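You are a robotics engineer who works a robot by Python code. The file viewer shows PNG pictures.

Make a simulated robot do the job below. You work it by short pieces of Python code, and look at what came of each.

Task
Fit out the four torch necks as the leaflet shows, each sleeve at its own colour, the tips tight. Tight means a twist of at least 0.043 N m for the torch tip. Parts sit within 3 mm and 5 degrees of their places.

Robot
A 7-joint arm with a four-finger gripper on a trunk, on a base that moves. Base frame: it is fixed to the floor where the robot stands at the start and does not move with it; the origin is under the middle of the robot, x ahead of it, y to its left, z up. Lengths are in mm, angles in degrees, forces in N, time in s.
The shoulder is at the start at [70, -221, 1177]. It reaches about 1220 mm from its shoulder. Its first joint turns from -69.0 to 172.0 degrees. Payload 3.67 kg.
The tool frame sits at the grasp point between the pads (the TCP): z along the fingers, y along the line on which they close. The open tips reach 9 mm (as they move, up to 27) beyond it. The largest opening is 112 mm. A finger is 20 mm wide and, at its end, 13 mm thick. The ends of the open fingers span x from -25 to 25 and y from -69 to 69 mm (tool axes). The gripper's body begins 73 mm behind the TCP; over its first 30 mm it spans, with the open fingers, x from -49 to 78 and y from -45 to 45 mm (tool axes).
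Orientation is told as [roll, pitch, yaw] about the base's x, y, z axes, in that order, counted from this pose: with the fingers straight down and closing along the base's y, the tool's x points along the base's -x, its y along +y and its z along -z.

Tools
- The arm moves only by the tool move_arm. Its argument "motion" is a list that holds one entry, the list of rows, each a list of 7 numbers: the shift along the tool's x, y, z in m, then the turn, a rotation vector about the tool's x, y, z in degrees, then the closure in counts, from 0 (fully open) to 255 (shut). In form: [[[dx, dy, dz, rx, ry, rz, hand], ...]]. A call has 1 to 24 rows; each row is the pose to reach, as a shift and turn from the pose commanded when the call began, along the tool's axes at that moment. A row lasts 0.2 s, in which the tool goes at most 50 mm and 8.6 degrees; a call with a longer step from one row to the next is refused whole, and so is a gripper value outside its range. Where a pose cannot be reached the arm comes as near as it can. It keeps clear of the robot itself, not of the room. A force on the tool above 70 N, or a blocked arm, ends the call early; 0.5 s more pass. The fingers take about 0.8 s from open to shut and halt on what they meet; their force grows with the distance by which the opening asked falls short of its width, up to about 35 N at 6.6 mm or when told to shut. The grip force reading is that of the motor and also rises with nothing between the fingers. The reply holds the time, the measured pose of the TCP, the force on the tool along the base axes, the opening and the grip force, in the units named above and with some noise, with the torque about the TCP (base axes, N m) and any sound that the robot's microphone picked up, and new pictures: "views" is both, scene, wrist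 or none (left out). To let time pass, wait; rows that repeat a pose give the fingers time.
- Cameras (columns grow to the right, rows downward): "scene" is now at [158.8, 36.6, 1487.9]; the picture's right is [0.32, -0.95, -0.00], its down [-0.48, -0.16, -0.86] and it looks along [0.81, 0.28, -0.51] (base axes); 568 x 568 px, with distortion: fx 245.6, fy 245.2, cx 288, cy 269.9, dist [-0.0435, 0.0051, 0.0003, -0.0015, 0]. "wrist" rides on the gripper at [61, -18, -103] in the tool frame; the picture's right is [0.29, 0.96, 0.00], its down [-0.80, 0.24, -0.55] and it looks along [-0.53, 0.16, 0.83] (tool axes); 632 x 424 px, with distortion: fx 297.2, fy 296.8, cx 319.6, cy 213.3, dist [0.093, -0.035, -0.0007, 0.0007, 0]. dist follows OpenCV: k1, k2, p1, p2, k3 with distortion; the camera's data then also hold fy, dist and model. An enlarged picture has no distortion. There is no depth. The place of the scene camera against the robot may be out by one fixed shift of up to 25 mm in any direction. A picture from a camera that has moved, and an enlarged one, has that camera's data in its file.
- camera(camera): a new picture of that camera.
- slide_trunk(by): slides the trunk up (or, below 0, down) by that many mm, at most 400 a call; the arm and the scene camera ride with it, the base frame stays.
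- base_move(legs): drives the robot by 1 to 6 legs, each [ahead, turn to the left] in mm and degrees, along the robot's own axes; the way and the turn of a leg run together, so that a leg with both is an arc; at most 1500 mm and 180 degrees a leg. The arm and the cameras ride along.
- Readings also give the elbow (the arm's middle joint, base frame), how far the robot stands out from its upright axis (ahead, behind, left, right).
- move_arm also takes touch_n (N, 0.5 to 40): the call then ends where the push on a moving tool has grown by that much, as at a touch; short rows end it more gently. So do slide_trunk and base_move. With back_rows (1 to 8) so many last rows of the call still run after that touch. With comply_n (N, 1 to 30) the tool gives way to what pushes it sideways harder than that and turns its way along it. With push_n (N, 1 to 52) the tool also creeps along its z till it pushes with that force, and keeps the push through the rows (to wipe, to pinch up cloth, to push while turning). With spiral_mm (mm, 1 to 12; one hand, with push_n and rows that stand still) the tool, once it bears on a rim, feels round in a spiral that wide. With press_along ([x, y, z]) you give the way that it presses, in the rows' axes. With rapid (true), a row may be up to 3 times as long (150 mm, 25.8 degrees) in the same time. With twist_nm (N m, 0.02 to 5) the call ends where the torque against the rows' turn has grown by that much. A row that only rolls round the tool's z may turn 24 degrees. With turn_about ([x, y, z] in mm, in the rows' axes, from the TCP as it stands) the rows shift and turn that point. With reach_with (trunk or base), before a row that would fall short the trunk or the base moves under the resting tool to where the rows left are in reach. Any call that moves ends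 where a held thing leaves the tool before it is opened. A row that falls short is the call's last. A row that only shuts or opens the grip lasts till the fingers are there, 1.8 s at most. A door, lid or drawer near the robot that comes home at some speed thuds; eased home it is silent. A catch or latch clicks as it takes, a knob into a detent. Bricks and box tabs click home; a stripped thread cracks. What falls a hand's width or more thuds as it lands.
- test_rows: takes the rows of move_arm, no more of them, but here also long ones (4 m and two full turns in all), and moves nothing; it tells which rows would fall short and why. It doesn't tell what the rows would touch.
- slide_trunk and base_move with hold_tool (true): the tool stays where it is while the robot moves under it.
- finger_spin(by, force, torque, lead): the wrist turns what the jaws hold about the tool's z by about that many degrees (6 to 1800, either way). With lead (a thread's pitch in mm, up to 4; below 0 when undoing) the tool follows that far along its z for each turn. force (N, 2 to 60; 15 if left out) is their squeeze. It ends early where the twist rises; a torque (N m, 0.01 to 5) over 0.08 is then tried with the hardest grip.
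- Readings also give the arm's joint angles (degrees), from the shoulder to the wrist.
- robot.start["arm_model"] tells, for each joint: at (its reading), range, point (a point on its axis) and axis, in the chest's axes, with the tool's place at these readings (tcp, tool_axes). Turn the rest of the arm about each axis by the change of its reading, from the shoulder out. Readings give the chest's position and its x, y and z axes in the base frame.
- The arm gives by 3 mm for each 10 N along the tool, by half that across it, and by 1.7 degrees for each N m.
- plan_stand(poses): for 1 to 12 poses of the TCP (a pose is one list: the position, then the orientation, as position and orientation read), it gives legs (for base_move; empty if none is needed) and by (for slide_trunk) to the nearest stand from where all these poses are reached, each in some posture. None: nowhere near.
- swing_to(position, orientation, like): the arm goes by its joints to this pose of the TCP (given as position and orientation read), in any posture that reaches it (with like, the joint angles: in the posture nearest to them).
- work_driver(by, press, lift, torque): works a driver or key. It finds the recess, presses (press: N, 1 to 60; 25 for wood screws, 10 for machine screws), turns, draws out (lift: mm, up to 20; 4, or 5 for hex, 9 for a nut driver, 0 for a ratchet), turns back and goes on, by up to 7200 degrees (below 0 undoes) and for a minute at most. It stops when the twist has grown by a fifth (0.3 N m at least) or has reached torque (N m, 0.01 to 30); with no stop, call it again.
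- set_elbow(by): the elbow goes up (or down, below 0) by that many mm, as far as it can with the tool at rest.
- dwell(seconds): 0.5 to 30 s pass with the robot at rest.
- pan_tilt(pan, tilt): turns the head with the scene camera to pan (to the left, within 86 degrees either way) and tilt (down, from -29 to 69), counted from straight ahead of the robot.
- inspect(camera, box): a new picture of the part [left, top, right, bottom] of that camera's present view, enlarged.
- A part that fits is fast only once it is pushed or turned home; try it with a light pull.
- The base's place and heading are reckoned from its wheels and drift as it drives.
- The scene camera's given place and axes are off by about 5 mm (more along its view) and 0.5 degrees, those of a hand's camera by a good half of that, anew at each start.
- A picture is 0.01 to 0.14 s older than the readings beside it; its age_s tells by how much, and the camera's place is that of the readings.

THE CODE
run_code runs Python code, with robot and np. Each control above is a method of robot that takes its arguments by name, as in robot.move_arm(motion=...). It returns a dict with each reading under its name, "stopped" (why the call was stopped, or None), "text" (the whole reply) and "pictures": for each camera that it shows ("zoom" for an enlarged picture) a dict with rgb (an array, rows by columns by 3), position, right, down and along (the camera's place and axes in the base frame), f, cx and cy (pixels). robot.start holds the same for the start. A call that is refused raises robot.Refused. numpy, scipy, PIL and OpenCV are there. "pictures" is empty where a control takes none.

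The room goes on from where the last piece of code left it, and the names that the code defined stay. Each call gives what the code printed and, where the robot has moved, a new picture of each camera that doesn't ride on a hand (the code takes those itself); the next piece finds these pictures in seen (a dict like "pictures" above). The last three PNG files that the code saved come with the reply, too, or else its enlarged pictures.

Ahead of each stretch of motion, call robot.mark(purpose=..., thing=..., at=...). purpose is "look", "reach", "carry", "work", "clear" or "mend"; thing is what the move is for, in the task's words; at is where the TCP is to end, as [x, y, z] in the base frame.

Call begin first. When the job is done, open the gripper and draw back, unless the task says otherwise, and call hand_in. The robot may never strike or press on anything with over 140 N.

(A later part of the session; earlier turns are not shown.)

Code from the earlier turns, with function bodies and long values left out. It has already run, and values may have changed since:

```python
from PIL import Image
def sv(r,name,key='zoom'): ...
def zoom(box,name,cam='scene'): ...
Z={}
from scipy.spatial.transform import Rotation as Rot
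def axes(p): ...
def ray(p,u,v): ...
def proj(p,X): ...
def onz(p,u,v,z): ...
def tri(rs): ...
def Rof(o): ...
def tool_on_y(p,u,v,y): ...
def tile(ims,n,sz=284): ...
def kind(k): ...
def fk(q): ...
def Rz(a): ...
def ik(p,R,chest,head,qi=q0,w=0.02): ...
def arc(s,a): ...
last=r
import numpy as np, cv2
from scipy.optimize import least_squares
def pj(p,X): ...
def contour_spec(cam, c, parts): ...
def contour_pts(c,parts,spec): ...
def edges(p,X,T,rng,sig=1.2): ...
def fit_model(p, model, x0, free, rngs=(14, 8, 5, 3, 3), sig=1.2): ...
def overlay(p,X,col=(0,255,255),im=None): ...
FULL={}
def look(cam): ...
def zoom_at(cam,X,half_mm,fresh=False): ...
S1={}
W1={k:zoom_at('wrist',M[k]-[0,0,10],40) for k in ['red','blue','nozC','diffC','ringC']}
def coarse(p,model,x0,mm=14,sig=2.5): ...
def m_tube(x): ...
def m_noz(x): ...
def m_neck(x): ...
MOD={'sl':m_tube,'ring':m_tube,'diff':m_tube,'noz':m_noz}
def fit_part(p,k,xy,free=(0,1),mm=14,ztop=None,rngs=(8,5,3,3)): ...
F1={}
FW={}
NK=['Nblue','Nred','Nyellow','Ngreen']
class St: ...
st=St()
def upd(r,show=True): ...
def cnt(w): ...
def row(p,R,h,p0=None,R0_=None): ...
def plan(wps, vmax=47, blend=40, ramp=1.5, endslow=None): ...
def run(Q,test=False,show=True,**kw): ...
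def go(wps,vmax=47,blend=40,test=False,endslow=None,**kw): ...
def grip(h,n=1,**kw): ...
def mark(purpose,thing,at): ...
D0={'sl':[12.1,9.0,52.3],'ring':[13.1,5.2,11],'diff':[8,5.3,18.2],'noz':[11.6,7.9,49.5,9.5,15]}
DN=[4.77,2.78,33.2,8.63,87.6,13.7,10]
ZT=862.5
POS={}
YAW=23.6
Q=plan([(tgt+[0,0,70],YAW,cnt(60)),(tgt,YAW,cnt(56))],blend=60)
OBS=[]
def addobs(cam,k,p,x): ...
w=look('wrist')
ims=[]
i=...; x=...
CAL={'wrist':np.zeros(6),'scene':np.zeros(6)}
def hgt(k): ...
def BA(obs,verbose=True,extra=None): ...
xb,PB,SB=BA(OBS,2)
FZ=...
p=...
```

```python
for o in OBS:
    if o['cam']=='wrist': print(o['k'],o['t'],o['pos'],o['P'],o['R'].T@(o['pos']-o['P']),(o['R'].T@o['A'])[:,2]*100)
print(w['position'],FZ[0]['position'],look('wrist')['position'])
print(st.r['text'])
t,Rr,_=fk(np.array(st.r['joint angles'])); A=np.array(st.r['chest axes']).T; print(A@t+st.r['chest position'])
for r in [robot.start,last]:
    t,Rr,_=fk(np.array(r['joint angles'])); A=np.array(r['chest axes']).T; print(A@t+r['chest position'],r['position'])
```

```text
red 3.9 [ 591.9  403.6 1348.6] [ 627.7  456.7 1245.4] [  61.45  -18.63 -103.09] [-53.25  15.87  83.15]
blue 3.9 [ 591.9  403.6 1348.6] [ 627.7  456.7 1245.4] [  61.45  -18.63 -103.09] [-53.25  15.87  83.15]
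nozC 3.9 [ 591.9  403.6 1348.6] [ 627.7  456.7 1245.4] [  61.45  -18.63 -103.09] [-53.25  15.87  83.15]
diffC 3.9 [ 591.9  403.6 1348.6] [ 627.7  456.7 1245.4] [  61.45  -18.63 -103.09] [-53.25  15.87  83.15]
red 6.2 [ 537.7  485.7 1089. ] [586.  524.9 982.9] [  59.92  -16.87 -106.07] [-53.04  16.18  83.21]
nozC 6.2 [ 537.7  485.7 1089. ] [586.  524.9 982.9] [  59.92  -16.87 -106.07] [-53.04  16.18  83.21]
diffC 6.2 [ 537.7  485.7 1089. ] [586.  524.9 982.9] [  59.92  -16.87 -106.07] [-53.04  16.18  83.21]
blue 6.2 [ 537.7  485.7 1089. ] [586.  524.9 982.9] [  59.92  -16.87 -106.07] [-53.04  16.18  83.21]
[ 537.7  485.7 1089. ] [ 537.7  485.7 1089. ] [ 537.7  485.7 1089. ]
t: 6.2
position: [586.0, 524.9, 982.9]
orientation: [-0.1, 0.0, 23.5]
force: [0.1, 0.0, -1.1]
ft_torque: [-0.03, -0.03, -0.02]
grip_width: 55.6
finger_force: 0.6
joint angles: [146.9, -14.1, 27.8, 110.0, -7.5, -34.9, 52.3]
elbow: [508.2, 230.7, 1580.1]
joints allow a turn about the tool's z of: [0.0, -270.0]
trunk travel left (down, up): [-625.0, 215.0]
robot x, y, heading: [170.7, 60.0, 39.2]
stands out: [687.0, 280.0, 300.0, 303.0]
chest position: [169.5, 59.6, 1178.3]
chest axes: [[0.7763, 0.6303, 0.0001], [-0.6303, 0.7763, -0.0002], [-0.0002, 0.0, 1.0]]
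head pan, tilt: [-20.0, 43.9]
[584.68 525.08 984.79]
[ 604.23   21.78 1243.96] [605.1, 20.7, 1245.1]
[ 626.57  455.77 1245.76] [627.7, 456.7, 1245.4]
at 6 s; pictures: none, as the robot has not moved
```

```python
r=upd(robot.dwell(seconds=0.5)); w=look('wrist'); print(w['position'],st.R.T@(w['position']-st.p),w['age_s']); print(st.R.T@axes(w)*100); print(r['text'])
```

```text
t 6.7 p [586.5, 524.9, 982.6] o [-0.1, 0.0, 23.5] F [0.6, 0.4, 0.1] T [-0.01, 0.05, 0.05] w 55.6 ff 0.1 q [147 -14  28 110  -8 -35  52] stop None mean force: [0.07, -0.29, 0.25]
[ 538.2  485.6 1088.7] [  59.96  -16.97 -106.07] 0.031
[[ 29.   -79.67 -53.01]
 [ 95.7   24.07  16.19]
 [ -0.14 -55.43  83.23]]
t: 6.7
position: [586.5, 524.9, 982.6]
orientation: [-0.1, 0.0, 23.5]
force: [0.6, 0.4, 0.1]
mean force: [0.07, -0.29, 0.25]
ft_torque: [-0.01, 0.05, 0.05]
grip_width: 55.6
finger_force: 0.1
joint angles: [146.9, -14.1, 27.8, 110.0, -7.5, -34.9, 52.3]
elbow: [508.2, 230.7, 1580.1]
trunk travel left (down, up): [-625.0, 215.0]
robot x, y, heading: [170.7, 60.0, 39.2]
stands out: [687.0, 280.0, 300.0, 303.0]
chest position: [169.9, 59.6, 1178.3]
chest axes: [[0.7763, 0.6303, -0.0001], [-0.6303, 0.7763, 0.0], [0.0001, 0.0, 1.0]]
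head pan, tilt: [-20.0, 43.9]
at 7 s; pictures: scene
```

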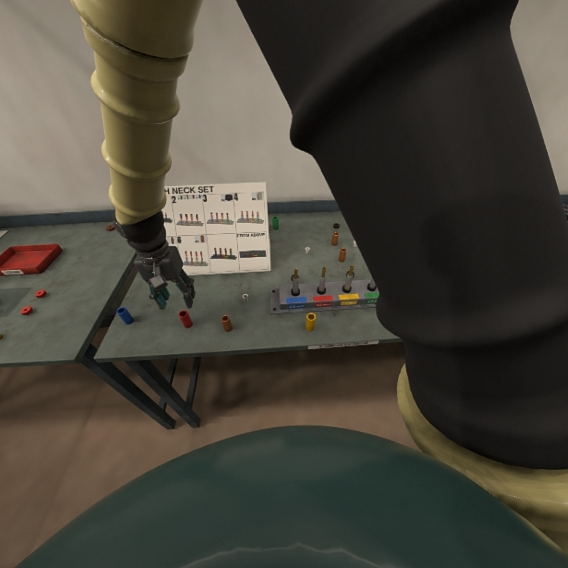

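```python
o0=[o for o in OBS if o['cam']=='wrist'][0]
MT=o0['R'].T@(o0['pos']-o0['P']); MA=o0['R'].T@o0['A']
U,_,Vt=np.linalg.svd(MA); MA=U@Vt
def from_reading(obs):
    out=[]
    for o in obs:
        o=dict(o)
        if o['cam']=='wrist': o['pos']=o['P']+o['R']@MT; o['A']=o['R']@MA
        out.append(o)
    return out
xb2,PB2,SB2=BA(from_reading(OBS),2)
for k in ['red','blue','nozC','diffC','Nred']: print(k,PB2[k],SB2[k])
# pad corners: (pic,u,v, side, xcode, opening index)
def cdir(p,u,v): return np.array([(u-p['cx'])/p['f'],(v-p['cy'])/p['f'],1.])
cor=[(cdir(Z['w2'],297,50),-1,'+a',0),(cdir(Z['w2'],294,137),-1,'+b',0),(cdir(Z['w2'],290,172),-1,'-b',0),(cdir(Z['w2'],287,238),-1,'-a',0),
(cdir(Z['w1'],612,44),1,'+a',0),(cdir(Z['w1'],544,146),1,'+b',0),(cdir(Z['w1'],514,192),1,'-b',0),(cdir(Z['w1'],463,270),1,'-a',0),
(cdir(FZ[0],720/2,138/2),-1,'+a',1),(cdir(FZ[0],657/2,454/2),-1,'+b',1),(cdir(FZ[0],626/2,585/2),-1,'-b',1),
(cdir(FZ[1],461/2,92/2),1,'+a',1),(cdir(FZ[1],335/2,363/2),1,'+b',1),(cdir(FZ[1],280/2,481/2),1,'-b',1),(cdir(FZ[1],178/2,703/2),1,'-a',1)]
def res(x):
    t=MT+x[:3];A=MA@Rot.from_rotvec(x[3:6],degrees=True).as_matrix();a,b,z0,z1,dy=x[6:];out=[]
    for d,s,xc,oi in cor:
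        X=np.array([{'+a':a,'+b':b,'-b':-b,'-a':-a}[xc],s*([56,27.8][oi]+dy),[z0,z1][oi]]);c=A.T@(X-t);out+=list((c[:2]/c[2]-d[:2])*c[2]/0.25)
    return np.r_[out,x[:3]/3,x[3:6]/0.3,(a-25)/0.5,(z0-8.7)/0.7,dy/0.7]
s=least_squares(res,np.r_[np.zeros(6),25,5,8,25,0]); print(s.x,s.cost,np.sqrt(np.diag(np.linalg.inv(s.jac.T@s.jac)))); print('t in cam axes',MA.T@s.x[:3])
```

```text
wrist [0.19 0.5  0.29 0.25 0.04 0.05] sd [2.41 2.38 2.65 0.15 0.15 0.23]
scene [ 2.07  6.67 -6.57  0.01 -0.04 -0.23]
ZT 848.21 2.94 cost 2.1
wrist red 3.9 [-0.07  0.13]
wrist blue 3.9 [-0.1  -0.04]
wrist nozC 3.9 [ 0.17 -0.09]
wrist diffC 3.9 [-0.07 -0.02]
wrist red 6.2 [-0.   -0.06]
wrist nozC 6.2 [-0.05  0.09]
wrist diffC 6.2 [ 0.04 -0.04]
wrist blue 6.2 [0.04 0.01]
red [584.74 529.46 900.57] [2.19 2.05 2.96]
blue [533.92 704.56 900.46] [2.34 2.12 2.95]
nozC [612.7  411.52 897.67] [2.29 2.1  2.94]
diffC [726.07 411.04 866.46] [2.31 2.13 2.95]
Nred [813.72 188.53 979.21] [5.44 2.56 4.96]
[-0.89  0.08  1.39 -0.04 -0.08 -0.08 24.94  4.86  8.62 24.67  0.01] 6.125284339395902 [0.53 0.62 0.9  0.24 0.24 0.09 0.15 0.1  0.68 0.77 0.22]
t in cam axes [-0.18 -0.04  1.64]
at 7 s; pictures: none, as the robot has not moved
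```

```python
def padprior(x,X,idx): return np.r_[(x[:3]-[-0.18,-0.04,1.64])/[0.35,0.35,0.9]]
xb,PB,SB=BA(from_reading(OBS),1,padprior)
print(PB['red'],SB['red'])
tgt=np.r_[PB['red'][:2],PB['red'][2]+1]
mark('reach','red sleeve',tgt)
go([(tgt+[0,0,35],YAW,cnt(50)),(tgt,YAW,cnt(44))],vmax=30,blend=20)
def wz(box,name=None):
    p=robot.inspect(camera='wrist',box=[float(b) for b in box])['pictures']['zoom']
    if name: Image.fromarray((255*(p['rgb']/255.)**0.75).astype(np.uint8)).save(name)
    return p
p=wz([215,110,425,250],'a.png'); print(st.R.T@(p['position']-st.p))
```

```text
wrist [-0.17 -0.03  1.51  0.27  0.04  0.04] sd [0.35 0.35 0.85 0.08 0.11 0.23]
scene [ 2.15  7.21 -5.49 -0.01 -0.02 -0.24]
ZT 846.89 0.9 cost 2.2
[585.11 529.27 899.25] [0.57 0.5  0.97]
t 8.7 p [587.1, 529.4, 901.4] o [0.3, 0.0, 23.7] F [-0.6, 0.1, -0.8] T [-0.01, 0.02, -0.01] w 44.2 ff 0.0 q [138 -15  28 109 -17 -28  60] stop None joints allow a turn about the tool's z of: [0.0, -270.0]
[  61.99  -17.78 -104.49]
at 9 s; pictures: scene, a.png
```

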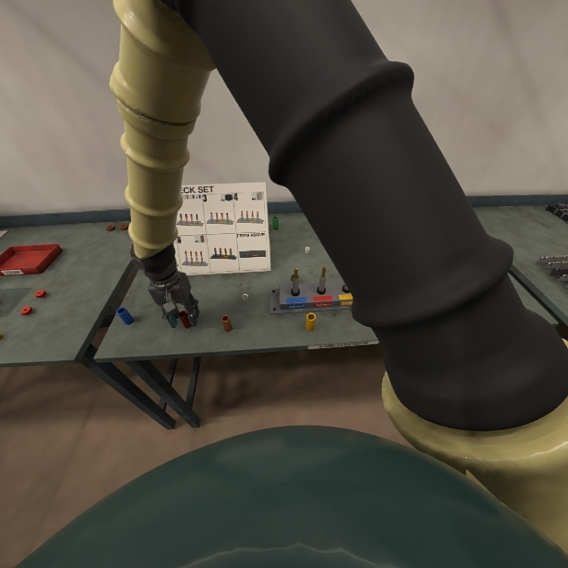

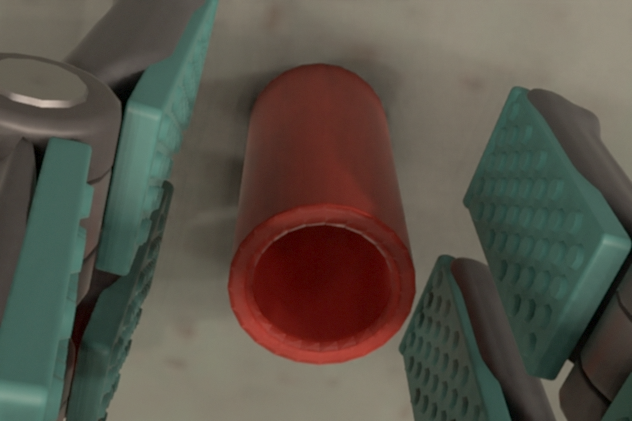

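```python
CAL['wrist']=xb[:6].copy();CAL['scene']=xb[6:12].copy()
def corr(p,cam):
    q={k:v for k,v in p.items()}
    pos,A=(st.p+st.R@MT,st.R@MA) if cam=='wrist' else (np.array(p['position'],float),axes(p))
    c=CAL[cam];q['position']=pos+A@c[:3];A2=A@Rot.from_rotvec(c[3:],degrees=True).as_matrix()
    q['right'],q['down'],q['along']=A2.T; q['raw']=p; q['cam']=cam
    return q
def addobs2(k,q,x,store=True):
    p=q['raw'];c=np.linalg.inv(axes(q))@(x[:3]-q['position'])
    OBS.append(dict(cam=q['cam'],k=k,pos=np.array(p['position'],float),A=axes(p),c=c,t=st.r['t'],P=st.p.copy(),R=st.R.copy(),x=np.array(x)))
def zc(cam,X,half):
    if cam not in FULL: look(cam)
    f=corr(FULL[cam],cam);u=proj(f,X); d=(np.array(X)-f['position'])@f['along']; h=max(half*f['f']/d,10)
    Hh,Ww=f['rgb'].shape[:2];hw=h*Ww/Hh
    box=[max(0,u[0]-hw),max(0,u[1]-h),min(Ww,u[0]+hw),min(Hh,u[1]+h)]
    return corr(robot.inspect(camera=cam,box=[float(b) for b in box])['pictures']['zoom'],cam)
ZT=xb[12]
for k in PB: POS[k]=PB[k].copy()
q=corr(p,'wrist')
x,i=fit_part(q,'red',POS['red'],free=(0,1,3,4,5),mm=4,rngs=(14,8,5,3,3),ztop=POS['red'][2]); print(x,i['good'],'tool',st.R.T@(x[:3]-st.p))
ims=[overlay(q,i['X'])]; addobs2('red',q,x)
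for k,h in [('nozC',38),('diffC',25),('blue',40)]:
    qq=zc('wrist',POS[k]-[0,0,D0[kind(k)][2]/2],h)
    x,i=fit_part(qq,k,POS[k],free=(0,1,3,4,5),mm=6,rngs=(14,8,5,3,3),ztop=POS[k][2]); print(k,x,POS[k],i['good']); ims.append(overlay(qq,i['X']))
    if i['good']>0.5: addobs2(k,qq,x)
Image.fromarray(np.vstack([np.hstack([cv2.resize(i,(632,421)) for i in ims[j:j+2]]) for j in (0,2)])).save('a.png')
_=BA(from_reading(OBS),2,padprior); _=BA(OBS,2)
```

```text
[588.04 530.79 899.25  12.82   9.4   54.98] 0.8673469387755102 tool [-1.42  0.88  2.16]
nozC [591.61 435.54 896.35   8.21   8.24   0.07   9.5   15.  ] [613.08 411.34 896.35] 0.3404255319148936
diffC [729.87 411.67 865.13   8.2    5.3   18.01] [726.44 410.85 865.13] 0.25510204081632654
blue [535.88 708.8  899.14  12.7    9.21  54.71] [534.29 704.31 899.14] 0.4489795918367347
wrist [-0.06  0.01  1.74  0.12  0.18 -0.35] sd [0.35 0.35 0.85 0.09 0.12 0.26]
scene [ 2.43  5.23 -3.77  0.02 -0.17 -0.54]
ZT 847.7 0.91 cost 30.3
scene red 3.9 [ 0.03 -0.33]
scene nozC 3.9 [0.06 0.31]
wrist red 3.9 [-0.11  0.15]
wrist blue 3.9 [-0.13 -0.37]
wrist nozC 3.9 [ 0.4  -0.11]
wrist diffC 3.9 [ 0.01 -0.11]
wrist red 6.2 [-0.32  0.33]
wrist nozC 6.2 [-0.13  0.16]
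wrist diffC 6.2 [0.   0.03]
wrist blue 6.2 [0.06 0.18]
wrist red 8.7 [ 0.31 -1.92]
wrist [-2.94  9.86  5.53  0.05 -0.22  0.01] sd [2.41 3.65 3.87 0.14 0.17 0.23]
scene [-1.87 -1.29  3.15  0.29 -0.06 -0.18]
ZT 853.31 4.73 cost 20.4
wrist red 3.9 [-0.12 -0.02]
wrist blue 3.9 [0.8  0.05]
wrist nozC 3.9 [ 0.09 -0.02]
wrist diffC 3.9 [-0.18  0.28]
wrist red 6.2 [-0.52 -0.27]
wrist nozC 6.2 [-0.06  0.04]
wrist diffC 6.2 [ 0.05 -0.2 ]
wrist blue 6.2 [-0.21  0.01]
wrist red 8.7 [0.67 0.24]
at 9 s; pictures: a.png
```

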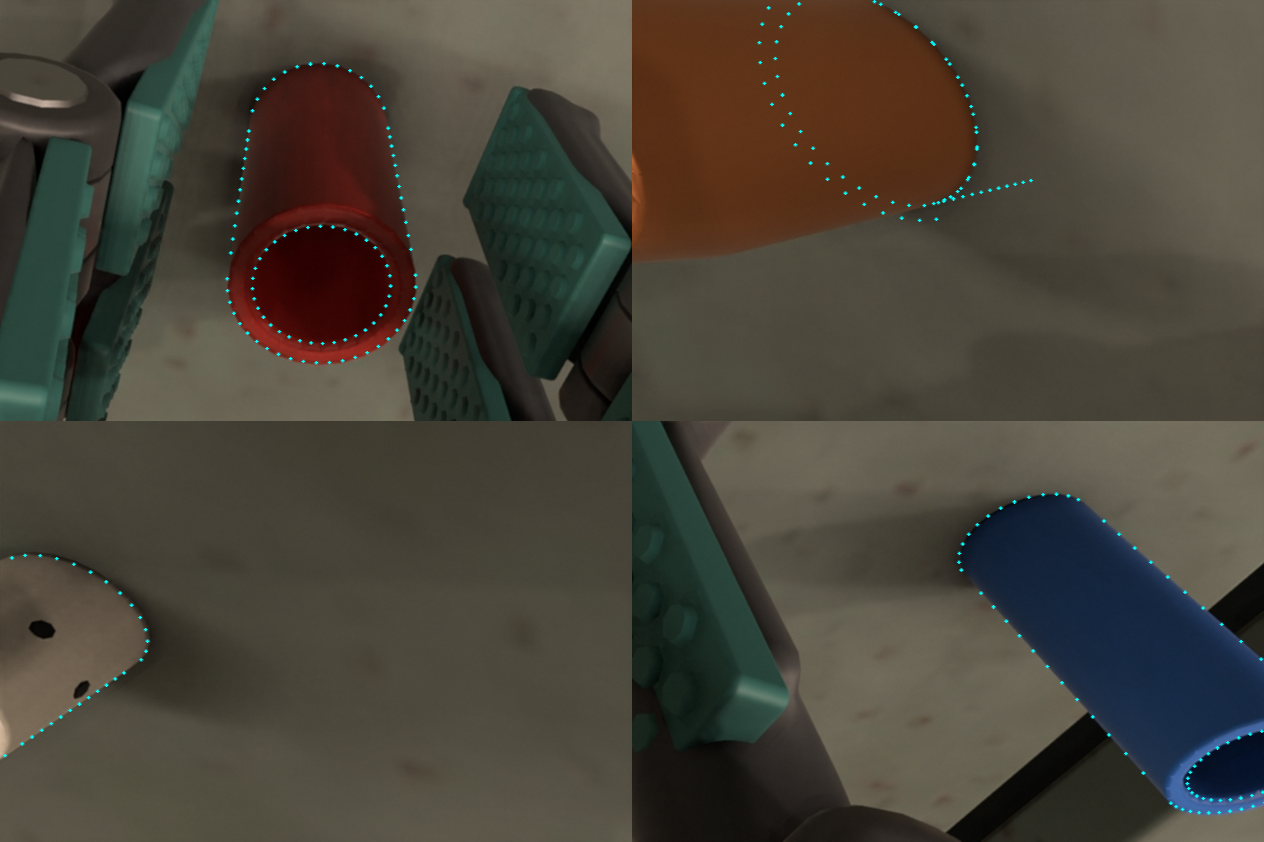

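```python
SC=1.013
D0={k:[a*SC for a in v] for k,v in D0.items()}; DN=[a*SC for a in DN]
r=grip(cnt(16))
p=wz([215,110,425,250],'a.png'); print(st.R.T@(p['position']-st.p))
q=corr(p,'wrist')
x,i=fit_part(q,'red',st.p,free=(0,1,2),mm=3,rngs=(10,8,5,3,3),ztop=st.p[2]+2); print(x,i['good'],'tool',st.R.T@(x[:3]-st.p))
Image.fromarray(overlay(q,i['X'])).save('b.png')
s=zc('scene',st.p,50); Image.fromarray(s['rgb']).save('c.png')
```

```text
t 9.2 p [587.2, 530.3, 902.1] o [0.3, 0.0, 23.7] F [0.8, -1.2, -0.1] T [0.01, -0.03, -0.01] w 22.6 ff 20.5 q [138 -15  28 109 -17 -28  60] stop None mean force: [0.33, -0.29, 0.51] joints allow a turn about the tool's z of: [0.0, -270.0]
[  62.42  -18.26 -102.1 ]
[585.95 529.56 904.29  12.26   9.12  52.98] 0.7755102040816326 tool [ 1.44 -0.17 -2.19]
at 9 s; pictures: scene, a.png, b.png, c.png
```

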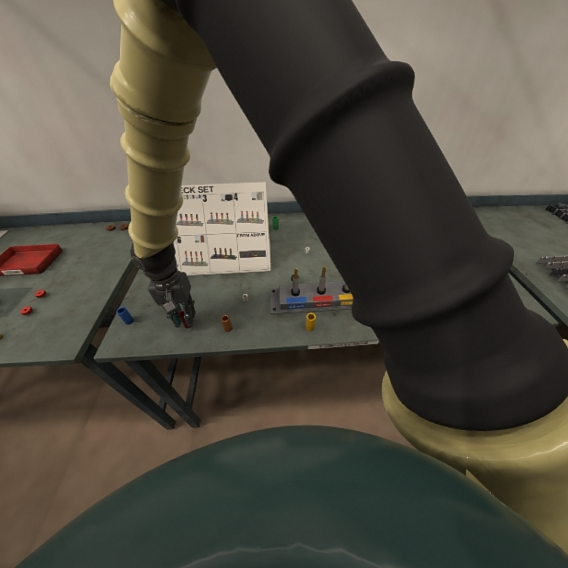

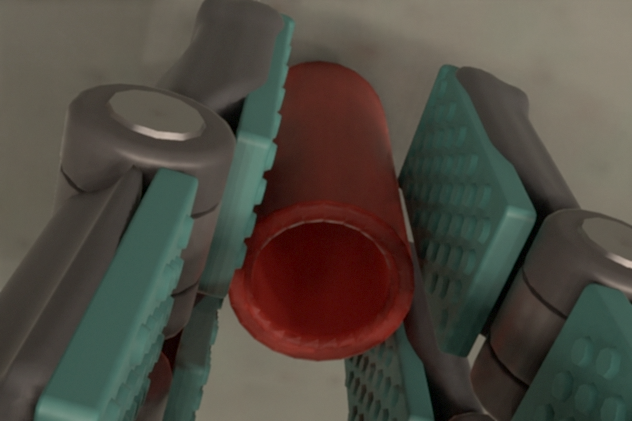

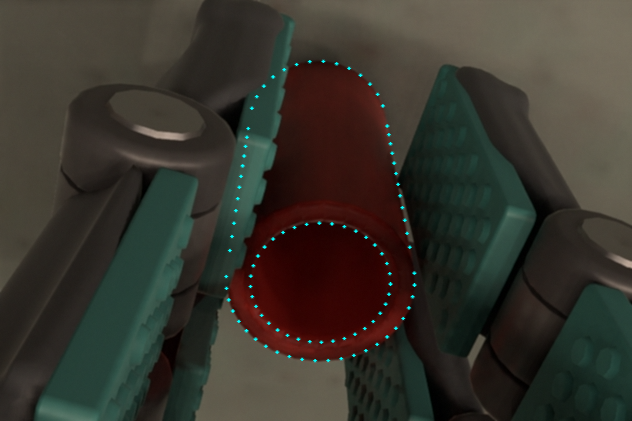

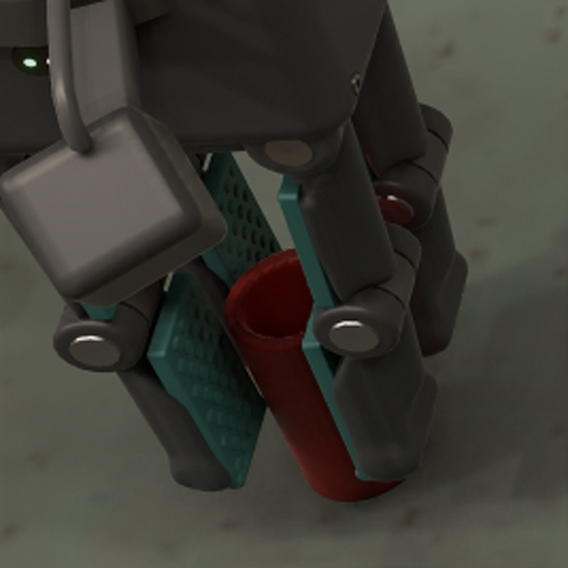

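```python
addobs2('red',q,x); OBS.pop()   # held now: not a fixed point
def sizedepth(o):
    x=o['x'];k=o['k']
    if k[0]=='N': ratio=np.mean([DN[4]/x[7],DN[3]/x[6]])
    elif k[:3]=='tip': return None
    else:
        d=D0[kind(k)]; ratio=0.6*d[0]/x[3]+0.4*d[2]/x[5]
    return o['c'][2]*ratio
ZN=983.
def BA2(obs,verbose=1):
    names=sorted({o['k'] for o in obs}); idx={k:i for i,k in enumerate(names)}
    ts=sorted({o['t'] for o in obs if o['cam']=='wrist'}); ti={t:i for i,t in enumerate(ts)}
    n0=15;n1=n0+6*len(ts)
    x0=np.r_[CAL['wrist'],CAL['scene'],ZT,ZN,0,np.zeros(6*len(ts)),np.concatenate([POS[k] for k in names])]
    pre=[]
    for o in obs:
        if o['cam']=='wrist':
            pre.append((0.5*(o['P']+o['R']@MT)+0.5*o['pos'],o['R']@MA,sizedepth(o)))
        else: pre.append((o['pos'],o['A'],sizedepth(o)))
    def res(x,det=False):
        out=[];X=x[n1:].reshape(-1,3);V=x[n0:n1].reshape(-1,6);RV=Rot.from_rotvec(V[:,3:],degrees=True).as_matrix()
        Rc={'wrist':Rot.from_rotvec(x[3:6],degrees=True).as_matrix(),'scene':Rot.from_rotvec(x[9:12],degrees=True).as_matrix()};tc={'wrist':x[0:3],'scene':x[6:9]}
        dd=[]
        for o,(pos,A,dep) in zip(obs,pre):
            if o['cam']=='wrist': j=ti[o['t']];pos=pos+V[j,:3];A=RV[j]@A
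            c=Rc[o['cam']].T@(A.T@(X[idx[o['k']]]-pos)-tc[o['cam']])
            e=(c[:2]/c[2]-o['c'][:2]/o['c'][2])*c[2]; s=np.hypot(0.12,0.0005*c[2]); out+=list(e/s)
            ed=0 if dep is None else c[2]-dep*(1+x[14]/100)
            out.append(ed/(c[2]*(0.007 if o['cam']=='wrist' else 0.02))); dd.append(np.r_[e,ed])
        for k in names:
            if k[0]=='N': out.append((X[idx[k],2]-x[13])/0.05)
            elif hgt(k): out.append((X[idx[k],2]-x[12]-hgt(k))/0.4)
        out+=[(x[13]-x[12]-132.5)/4,x[14]/1.5]
        out+=list((x[:3]-[-0.18,-0.04,1.64])/[0.4,0.4,0.9])+list(x[3:6]/0.3)+list(x[6:9]/8)+list(x[9:12]/0.5)+list((V/[.8,.8,.8,.1,.1,.1]).ravel())
        return dd if det else np.array(out)
    s=least_squares(res,x0,loss='soft_l1',f_scale=2);x=s.x
    sd=np.sqrt(np.diag(np.linalg.inv(s.jac.T@s.jac)))
    if verbose:
        print('wrist',x[:6],'sd',sd[:6]);print('scene',x[6:12]);print('ZT,ZN,scale',x[12:15],sd[12:15],'cost',s.cost.round(1))
        if verbose>1:
            for t in ts: print(t,x[n0+6*ti[t]:n0+6*ti[t]+6])
            for o,e in zip(obs,res(x,True)): 
                if o['cam']=='wrist' and o['t']>=ts[max(0,len(ts)-4)]: print(o['k'],o['t'],e)
    return x,{k:x[n1+3*i:n1+3+3*i] for k,i in idx.items()}
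xb,PB=BA2(OBS,2)
for k in NK+['red','blue']: print(k,PB[k])
```

```text
wrist [-0.2  -0.02  1.67  0.04  0.11  0.13] sd [0.4  0.4  0.89 0.17 0.17 0.23]
scene [-0.06  6.47 -3.26  0.11 -0.05 -0.15]
ZT,ZN,scale [849.62 981.24   1.19] [1.34 3.43 0.44] cost 7.3
3.9 [ 0.07  0.13 -0.12  0.01 -0.03 -0.04]
6.2 [ 0.52 -0.36  0.4   0.01  0.03  0.02]
8.7 [-0.53  0.24 -0.26  0.    0.02  0.01]
red 3.9 [-0.05  0.03  1.91]
blue 3.9 [-0.01 -0.02 -1.59]
nozC 3.9 [ 0.18 -0.05  3.96]
diffC 3.9 [-0.14  0.05 -0.01]
red 6.2 [ 0.02 -0.03  0.92]
nozC 6.2 [-0.07  0.08 -1.39]
diffC 6.2 [ 0.04 -0.07  1.21]
blue 6.2 [ 0.    0.02 -1.8 ]
red 8.7 [ 0.01 -0.01  0.11]
Nblue [779.87 265.04 981.24]
Nred [812.39 191.27 981.24]
Nyellow [845.   117.38 981.24]
Ngreen [877.66  43.46 981.24]
red [585.94 530.5  902.79]
blue [535.57 705.14 902.44]
at 9 s; pictures: none, as the robot has not moved
```

```python
def adopt(xb,PB):
    global ZT,ZN,D0,DN
    CAL['wrist']=xb[:6].copy();CAL['scene']=xb[6:12].copy();ZT=xb[12];ZN=xb[13]
    s=1+xb[14]/100; D0={k:[a*s for a in v] for k,v in D0.items()}; DN=[a*s for a in DN]
    for k in PB: POS[k]=PB[k].copy()
adopt(xb,PB)
# commanded pose bookkeeping
st.c=np.array([585.9,530.0,902.0]); st.co=np.array([0.15,0,23.65])
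lib4='''
def row(p,R,h,p0,R0_): return [*map(float,R0_.T@(np.array(p)-p0)/1000),*map(float,Rot.from_matrix(R0_.T@R).as_rotvec(degrees=True)),float(h)]
_plan=plan
def plan(wps,vmax=47,blend=40,ramp=1.5,endslow=None):
    p,o=st.p,st.o; st.p,st.o=st.c,st.co
    try: return _plan(wps,vmax,blend,ramp,endslow)
    finally: st.p,st.o=p,o
def tcp_est():
    w=look('wrist'); return 0.5*st.p+0.5*(np.array(w['position'])-st.R@MT)
def run(Q,test=False,show=True,**kw):
    n=len(Q);parts=int(np.ceil(n/24));sz=int(np.ceil(n/parts))
    for i in range(0,n,sz):
        ch=Q[i:i+sz];rows=[row(q[:3],Rof(q[3:6]),round(q[6]),st.c,Rof(st.co)) for q in ch]
        if test: print(robot.test_rows(motion=[rows])['text']); return
        r=upd(robot.move_arm(motion=[rows],**kw),show); st.hand=round(ch[-1][6])
        if r['stopped'] or 'push_n' in kw or 'comply_n' in kw:
            st.c=tcp_est(); st.co=st.o.copy(); print('  cmd reset',st.c); break
        st.c,st.co=ch[-1][:3].copy(),ch[-1][3:6].copy()
    if show: print('  cmd',st.c,'read-cmd',st.p-st.c,'cam-cmd',2*tcp_est()-st.p-st.c)
    return r
'''
open('mot.py','a').write(lib4); exec(lib4)
N=POS['Nred']; hov=np.r_[N[:2],ZN+52+46]
Q=plan([(np.r_[st.c[:2],1060],YAW,None),(hov+[0,0,8],YAW,None),(hov,YAW,None)],blend=[90,40]); print(Q[:,:3]); run(Q,test=True)
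mark('carry','red sleeve',np.r_[N[:2],ZN-90+52])
run(Q)
w=look('wrist'); Image.fromarray(w['rgb']).save('a.png')
```

```text
[[ 585.9   530.    917.36]
 [ 585.9   530.    963.44]
 [ 588.89  525.52 1009.  ]
 [ 603.01  504.41 1046.59]
 [ 626.46  469.34 1063.99]
 [ 651.97  431.2  1067.95]
 [ 677.52  392.97 1071.02]
 [ 703.08  354.75 1074.1 ]
 [ 728.64  316.53 1077.17]
 [ 754.2   278.3  1080.24]
 [ 779.75  240.08 1083.32]
 [ 805.33  201.83 1085.02]
 [ 812.39  191.27 1079.24]]
every row is in reach
t 12.2 p [811.2, 193.0, 1077.9] o [0.0, -0.2, 23.6] F [-0.8, -0.6, -0.3] T [-0.03, 0.0, 0.01] w 22.6 ff 34.3 q [163  21   3 125 -32 -43  37] stop None joints allow a turn about the tool's z of: [160.0, -240.0]
  cmd [ 812.39  191.27 1079.24] read-cmd [-1.19  1.73 -1.34] cam-cmd [-0.21  3.35 -1.52]
at 12 s; pictures: scene, a.png
```

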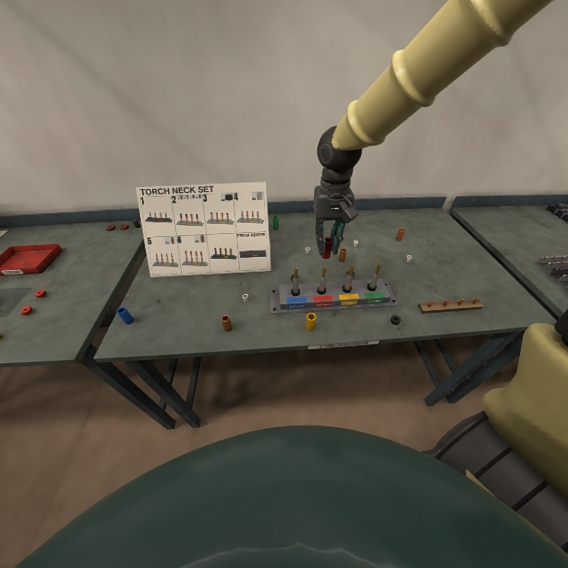

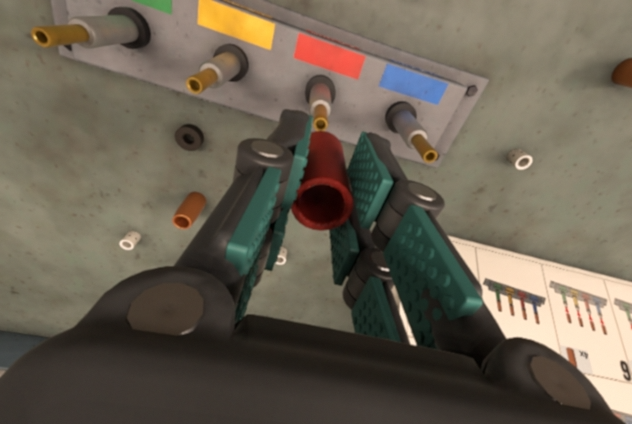

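```python
def corr(p,cam):
    q={k:v for k,v in p.items()}
    pos,A=(st.c+st.R@MT,st.R@MA) if cam=='wrist' else (np.array(p['position'],float),axes(p))
    c=CAL[cam];q['position']=pos+A@c[:3];A2=A@Rot.from_rotvec(c[3:],degrees=True).as_matrix()
    q['right'],q['down'],q['along']=A2.T; q['raw']=p; q['cam']=cam
    return q
def gam(im): return (255*(im/255.)**0.75).astype(np.uint8)
def fit_neck(q,xyz,free=(0,1,2),mm=5,model=None,rngs=(10,6,4,3,3)):
    model=model or m_neck
    x0=np.r_[xyz,DN]
    if mm: x0=coarse(q,model,x0,mm)
    return fit_model(q,model,x0,free,rngs=rngs)
ims=[];NF={}
for k,h in zip(NK,[30,22,28,40]):
    qq=zc('wrist',POS[k]-[0,0,40],h)
    x,i=fit_neck(qq,POS[k]); print(k,x[:3],x[:3]-POS[k],i['good']); NF[k]=(qq,x,i); ims.append(gam(overlay(qq,i['X'])))
Image.fromarray(np.vstack([np.hstack([cv2.resize(i,(632,421)) for i in ims[j:j+2]]) for j in (0,2)])).save('a.png')
q=zc('wrist',st.c-[0,0,25],30)
x,i=fit_part(q,'red',st.c,free=(0,1,2),mm=3,rngs=(10,8,5,3,3),ztop=st.c[2]+2); print(x,i['good'],'tool',st.R.T@(x[:3]-st.c))
Image.fromarray(gam(overlay(q,i['X']))).save('b.png')
s=zc('scene',st.c-[0,0,70],70); Image.fromarray(gam(s['rgb'])).save('c.png')
```

```text
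Nblue [778.9  265.01 981.01] [-0.97 -0.03 -0.24] 0.7672413793103449
Nred [811.26 190.64 981.78] [-1.13 -0.62  0.54] 0.6551724137931034
Nyellow [844.09 116.63 980.74] [-0.91 -0.76 -0.5 ] 0.7586206896551724
Ngreen [876.75  42.23 980.54] [-0.91 -1.23 -0.7 ] 0.8362068965517241
[ 812.29  191.72 1079.99   12.4     9.23   53.61] 0.5204081632653061 tool [-0.09  0.45 -0.74]
at 12 s; pictures: a.png, b.png, c.png
```

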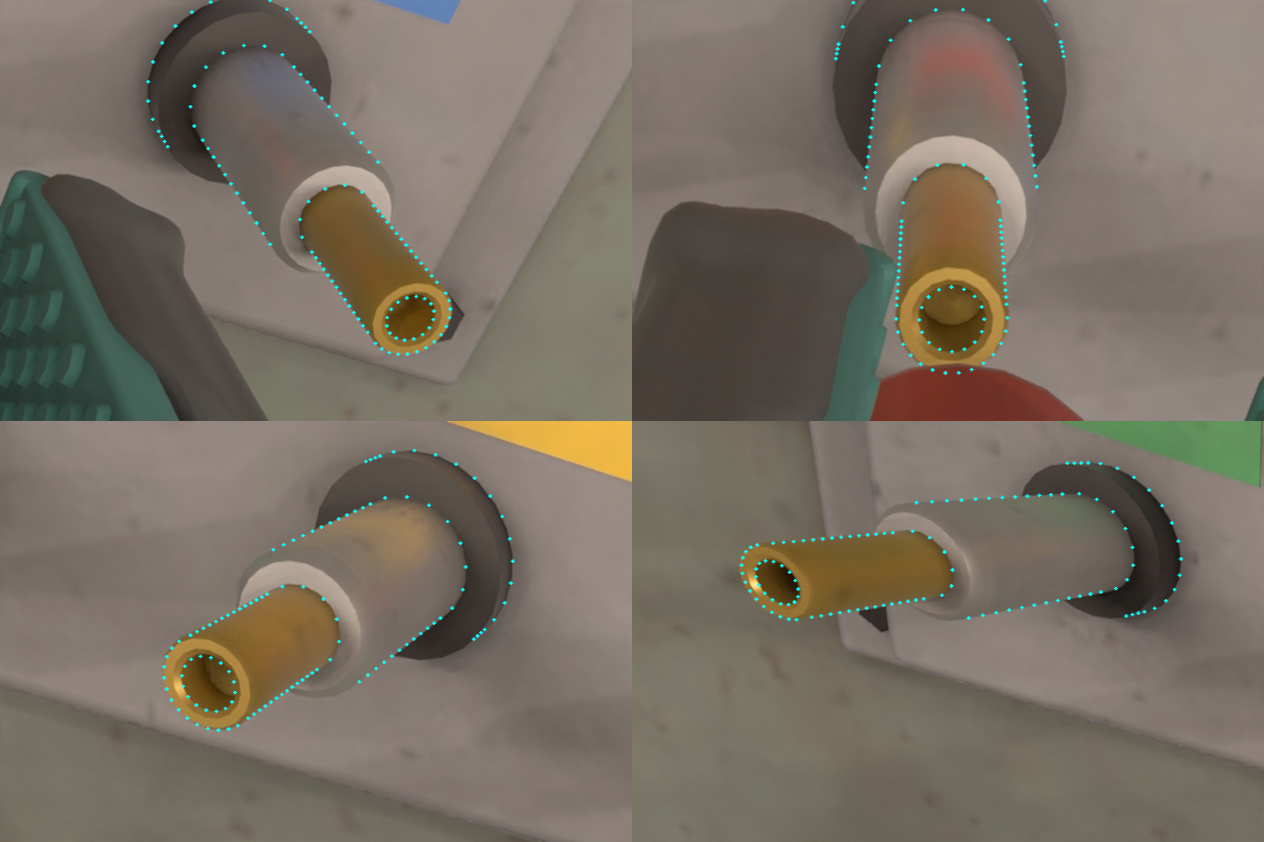

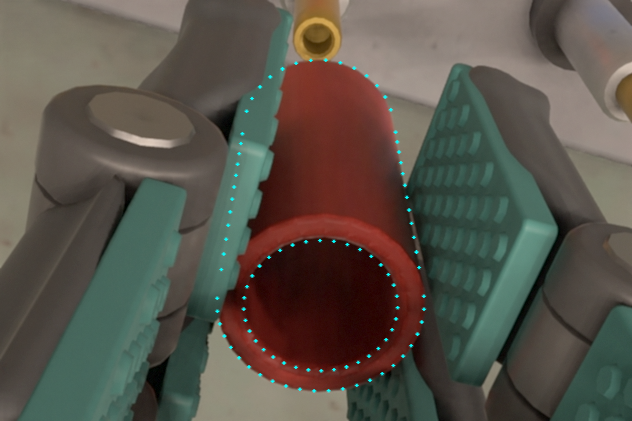

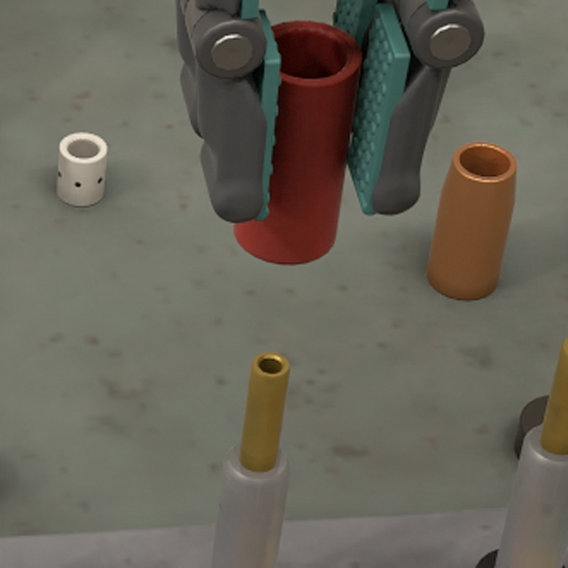

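```python
lib5='''
def fit_multi(pics,model,x0,free,prior=None,rngs=(8,5,3,3),sig=1.2,mask=None):
    # model(x,j)->(c,parts,Rtilt or None, pivot): points are turned by Rtilt about pivot
    x=np.array(x0,float);free=list(free);x0=x.copy()
    pr=np.full(len(x),50.) if prior is None else np.array(prior,float)
    def pts(xx,j,spec):
        c,parts,Rt,pv=model(xx,j);X,T=contour_pts(c,parts,spec)
        if Rt is not None: X=(X-pv)@Rt.T+pv;T=T@Rt.T
        return X,T
    for rng in rngs:
        E=[]
        for j,p in enumerate(pics):
            c,parts,_,_=model(x,j);spec=contour_spec(p['position'],c,parts);X,T=pts(x,j,spec);e,n,w=edges(p,X,T,rng,sig)
            if mask is not None: w=w*mask(p,X)
            E.append((spec,e,n,w))
        def res(y):
            xx=x.copy();xx[free]=y
            return np.concatenate([w*((pj(p,pts(xx,j,spec)[0])-e)*n).sum(1) for j,(p,(spec,e,n,w)) in enumerate(zip(pics,E))]+[(y-x0[free])/pr[free]])
        s=least_squares(res,x[free],loss='cauchy',f_scale=max(1.0,rng/4));x[free]=s.x
    info=[]
    for j,(p,(spec,e,n,w)) in enumerate(zip(pics,E)):
        X=pts(x,j,spec)[0];rr=((pj(p,X)-e)*n).sum(1);info.append(dict(X=X,w=w,rr=rr,good=round(float(((np.abs(rr)<1.5)&(w>0.3)).sum()/max(1,(w>0.3).sum())),2)))
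    sd=np.zeros(len(x));sd[free]=np.sqrt(np.diag(np.linalg.pinv(s.jac.T@s.jac)))
    return x,info,sd
def tiltR(a,b): return Rot.from_rotvec([a,b,0],degrees=True).as_matrix()
def neck_parts(d): # rb,rh,hb,rg,hg,rc,hc,rs
    return [('circ',d[0]-0.1,-0.5,'far',14),('circ',d[1],-0.6,'all',16),('side',d[0],-3,d[0],-d[2]+4,14),('side',d[3],-d[2]-6,d[3],-d[4]+4,12),('circ',d[5],-d[4]-d[6],'near',12),('side',d[5],-d[4]-1,d[5],-d[4]-d[6]+1,3),('circ',d[3],-d[4],'near',10),('circ',d[0],-d[2],'near',8),('circ',d[7],-d[2],'near',10)]
def row_model(ids):
    def m(x,j): # x,y,z of red, dir, spacing, tiltx, tilty, dims(8)
        a=np.radians(x[3]);c=x[:3]+(ids[j]-1)*x[4]*np.array([np.sin(a),-np.cos(a),0])
        return c,neck_parts(x[7:15]),tiltR(x[5],x[6]),x[:3]
    return m
'''
open('vis.py','a').write(lib5); exec(lib5)
NF['Nred']=(zc('wrist',POS['Nred']-[0,0,45],28),)+NF['Nred'][1:]
pics=[NF[k][0] for k in NK]
x0=np.r_[811.4,190.8,981,23.7,81,0,0,DN,7.5]
XR,info,sd=fit_multi(pics,row_model([0,1,2,3]),x0,[0,1,2,3,5,6,*range(7,15)]); print(XR,'\n',sd,[i['good'] for i in info])
Image.fromarray(np.vstack([np.hstack([cv2.resize(gam(overlay(pics[m],info[m]['X'])),(632,421)) for m in (j,j+1)]) for j in (0,2)])).save('a.png')
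# scene view of the same row with the same dims
sp=[zc('scene',POS[k]-[0,0,48],62) for k in NK]
xs,info,sd=fit_multi(sp,row_model([0,1,2,3]),np.r_[POS['Nred'],XR[3:5],0,0,XR[7:]],[0,1,2,3,5,6,7,9,10,11,12]); print(xs,'\n',sd,[i['good'] for i in info])
```

```text
[811.37 190.79 981.42  23.68  81.     0.06  -0.12   4.96   2.97  34.36   8.88  89.44  14.09  10.58   7.59] 
 [0.02 0.02 0.05 0.01 0.   0.02 0.02 0.01 0.02 0.1  0.02 0.32 0.04 0.37 0.03] [0.95, 0.96, 0.94, 0.97]
[814.75 191.57 979.72  23.53  81.    -0.31   0.08   4.89   2.97  34.5    8.88  90.17  13.98  10.58   7.59] 
 [0.15 0.04 0.15 0.04 0.   0.03 0.12 0.02 0.   0.11 0.03 0.22 0.05 0.   0.  ] [0.94, 0.96, 0.94, 0.97]
at 12 s; pictures: a.png
```

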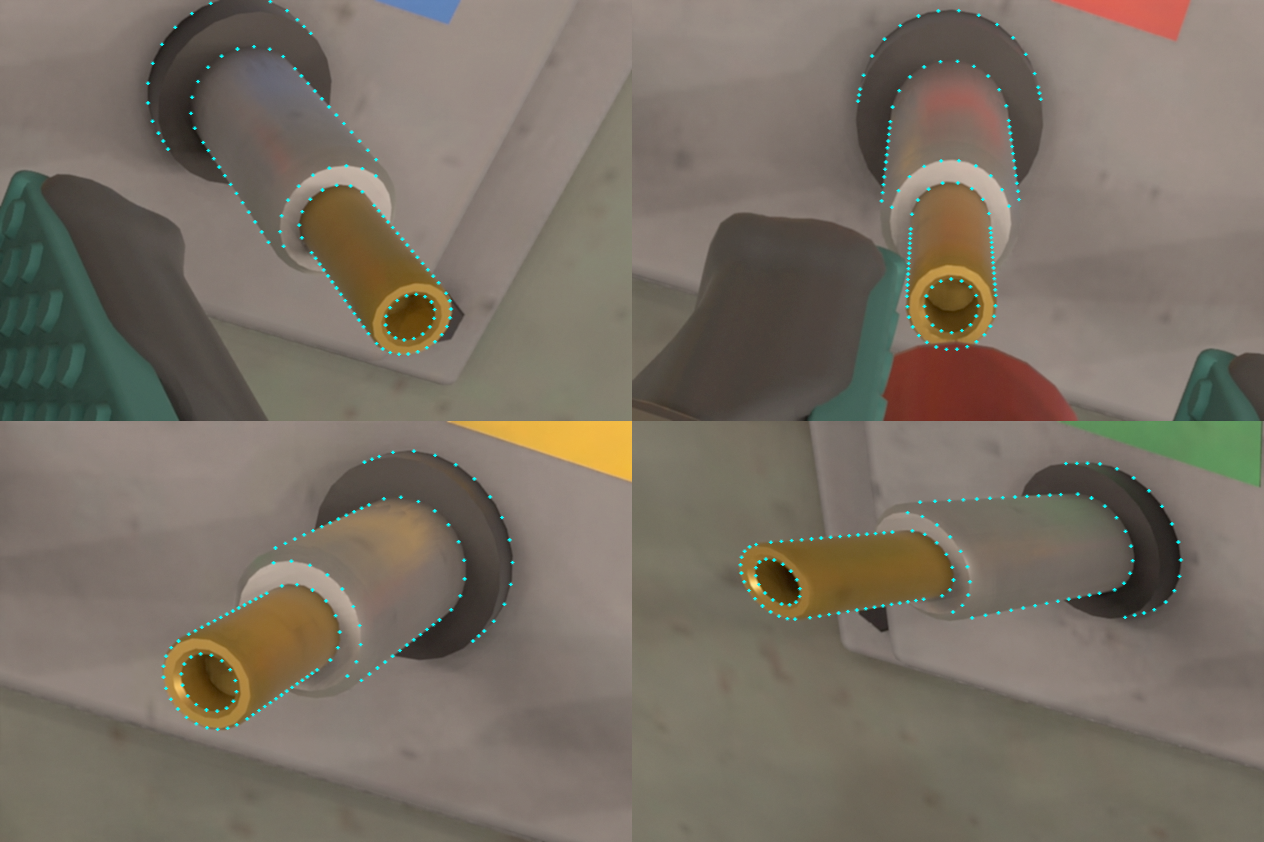

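```python
DNK=XR[7:15].copy(); ZN=XR[2]
def row_pos(x):
    a=np.radians(x[3]); return {k:x[:3]+(j-1)*x[4]*np.array([np.sin(a),-np.cos(a),0]) for j,k in enumerate(NK)}
NP=row_pos(XR); print(NP)
for j,k in enumerate(NK): addobs2(k,pics[j],np.r_[NP[k],DN])
xy=np.array([811.45,190.45])
go([(np.r_[xy,1045],YAW,None),(np.r_[xy,1004],YAW,None)],vmax=30,blend=20)
w=look('wrist'); Image.fromarray(gam(w['rgb'])).save('a.png')
ims=[]
pics=[zc('wrist',NP[k]-[0,0,50],h) for k,h in zip(NK,[35,35,40,40])]
Image.fromarray(np.vstack([np.hstack([cv2.resize(gam(pics[m]['rgb']),(632,421)) for m in (j,j+1)]) for j in (0,2)])).save('b.png')
s=zc('scene',st.c-[0,0,55],55); Image.fromarray(gam(s['rgb'])).save('c.png')
```

```text
{'Nblue': array([778.83, 264.96, 981.42]), 'Nred': array([811.37, 190.79, 981.42]), 'Nyellow': array([843.9 , 116.61, 981.42]), 'Ngreen': array([876.44,  42.43, 981.42])}
t 13.5 p [809.7, 190.9, 1004.3] o [0.0, -0.3, 23.6] F [0.1, -0.6, -1.1] T [0.0, -0.03, -0.01] w 22.6 ff 33.8 q [156  20   1 126 -35 -33  39] stop None joints allow a turn about the tool's z of: [170.0, -240.0]
  cmd [ 811.45  190.45 1004.  ] read-cmd [-1.75  0.45  0.3 ] cam-cmd [0.4  1.24 0.33]
at 13 s; pictures: scene, a.png, b.png, c.png
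```

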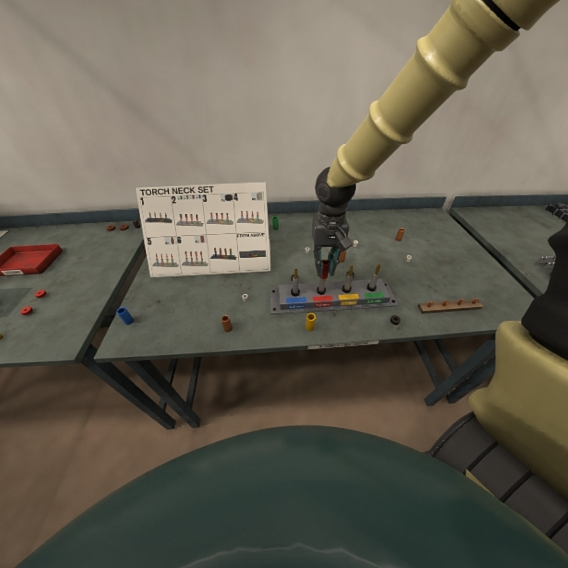

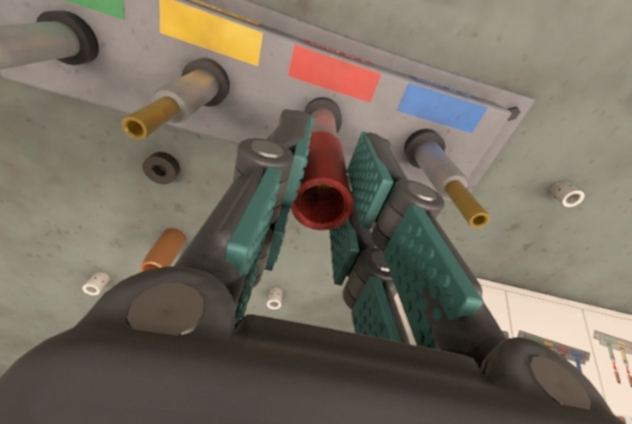

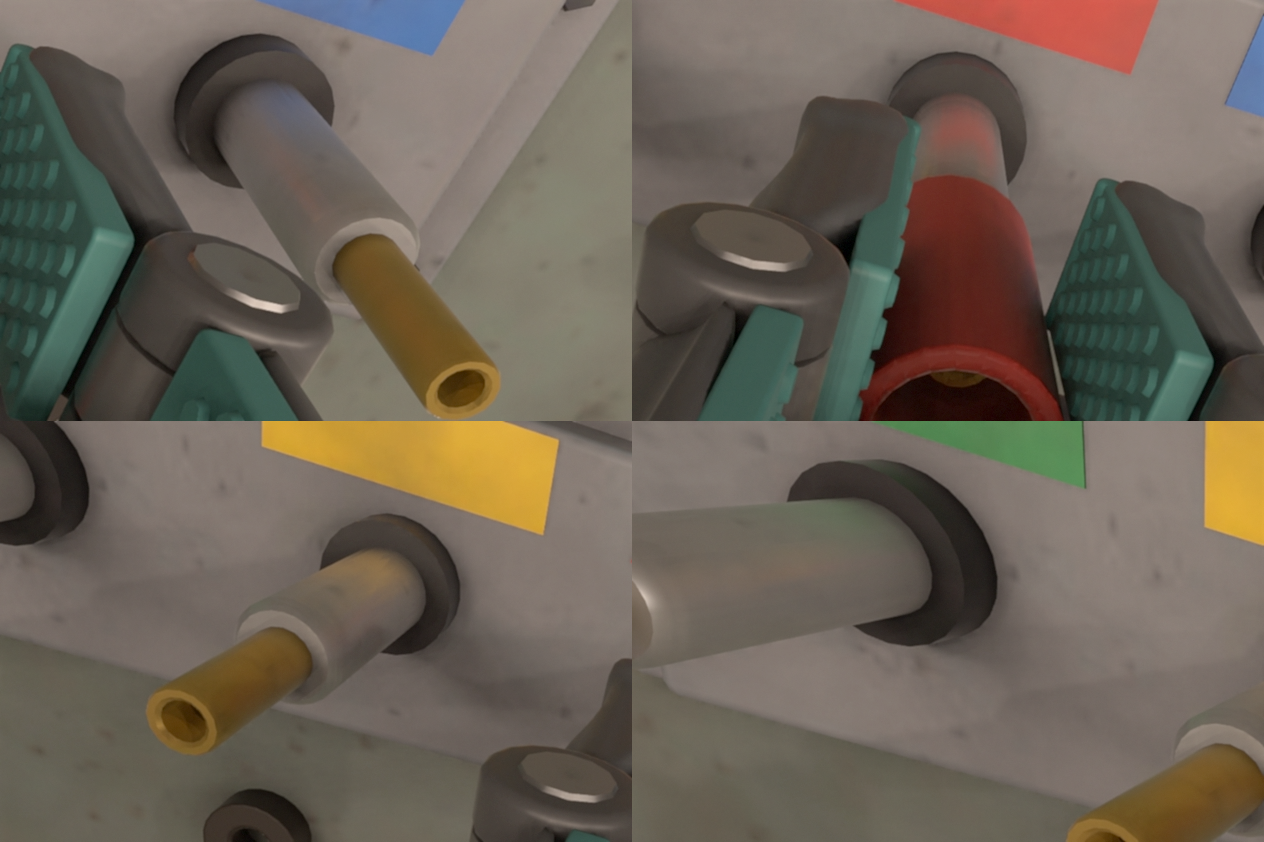

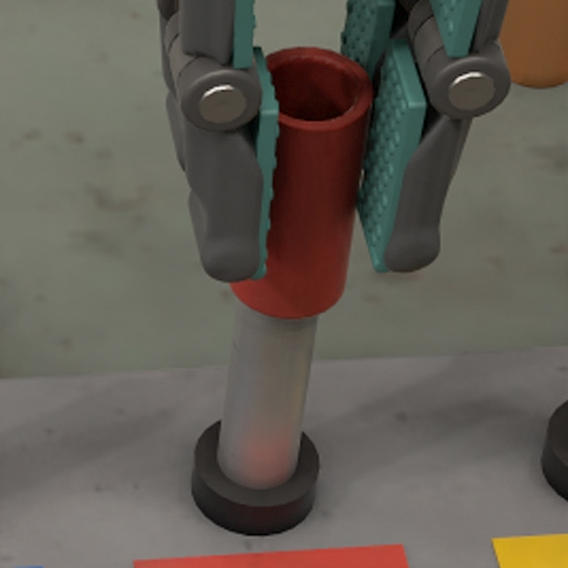

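```python
pics[0]=zc('wrist',NP['Nblue']-[0,0,40],42)
x1,info,sd=fit_multi([pics[0],pics[2],pics[3]],row_model([0,2,3]),XR,[0,1,2,3,5,6]); print(x1[:7],sd[:7],[i['good'] for i in info])
def held_model(kd):
    def m(x,j): # x,y,ztop,tx,ty,dims
        c,parts=MOD[kd](np.r_[x[:3],x[5:]]); return c,parts,tiltR(x[3],x[4]),x[:3]
    return m
def finger_mask(w,xoff=0):
    def mk(p,X):
        o=st.R.T@(p['position']-st.c);P=(X-st.c)@st.R;ok=np.ones(len(X))
        for t in np.linspace(0.3,0.97,60):
            Y=o+(P-o)*t
            hit=(np.abs(Y[:,1])>w/2-1.0)&(np.abs(Y[:,1])<w/2+15)&(np.abs(Y[:,0])>4.5)&(np.abs(Y[:,0])<30)&(Y[:,2]<27.5)
            ok[hit]=0
        return ok
    return mk
q=zc('wrist',st.c-[0,0,22],26)
xh,info,sd=fit_multi([q],held_model('sl'),np.r_[st.c+[0,0,.7],0,0,D0['sl']],[0,1,2,3,4,6],mask=finger_mask(22.6)); print(xh,sd,info[0]['good'])
print('top',xh[:3]-st.c,'bottom',xh[:3]+tiltR(*xh[3:5])@[0,0,-53.6]-st.c)
Image.fromarray(gam(overlay(q,info[0]['X'][info[0]['w']>0.3]))).save('a.png')
```

```text
[810.98 192.03 981.87  23.72  81.     0.12  -0.14] [0.03 0.03 0.04 0.01 0.   0.02 0.03] [0.91, 0.95, 0.87]
[ 810.66  190.25 1005.88    0.31   -0.93   12.4     9.14   53.61] [0.21 0.2  0.39 0.15 0.16 0.   0.09 0.  ] 0.88
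top [-0.79 -0.2   1.88] bottom [  0.08   0.09 -51.71]
at 13 s; pictures: a.png
```

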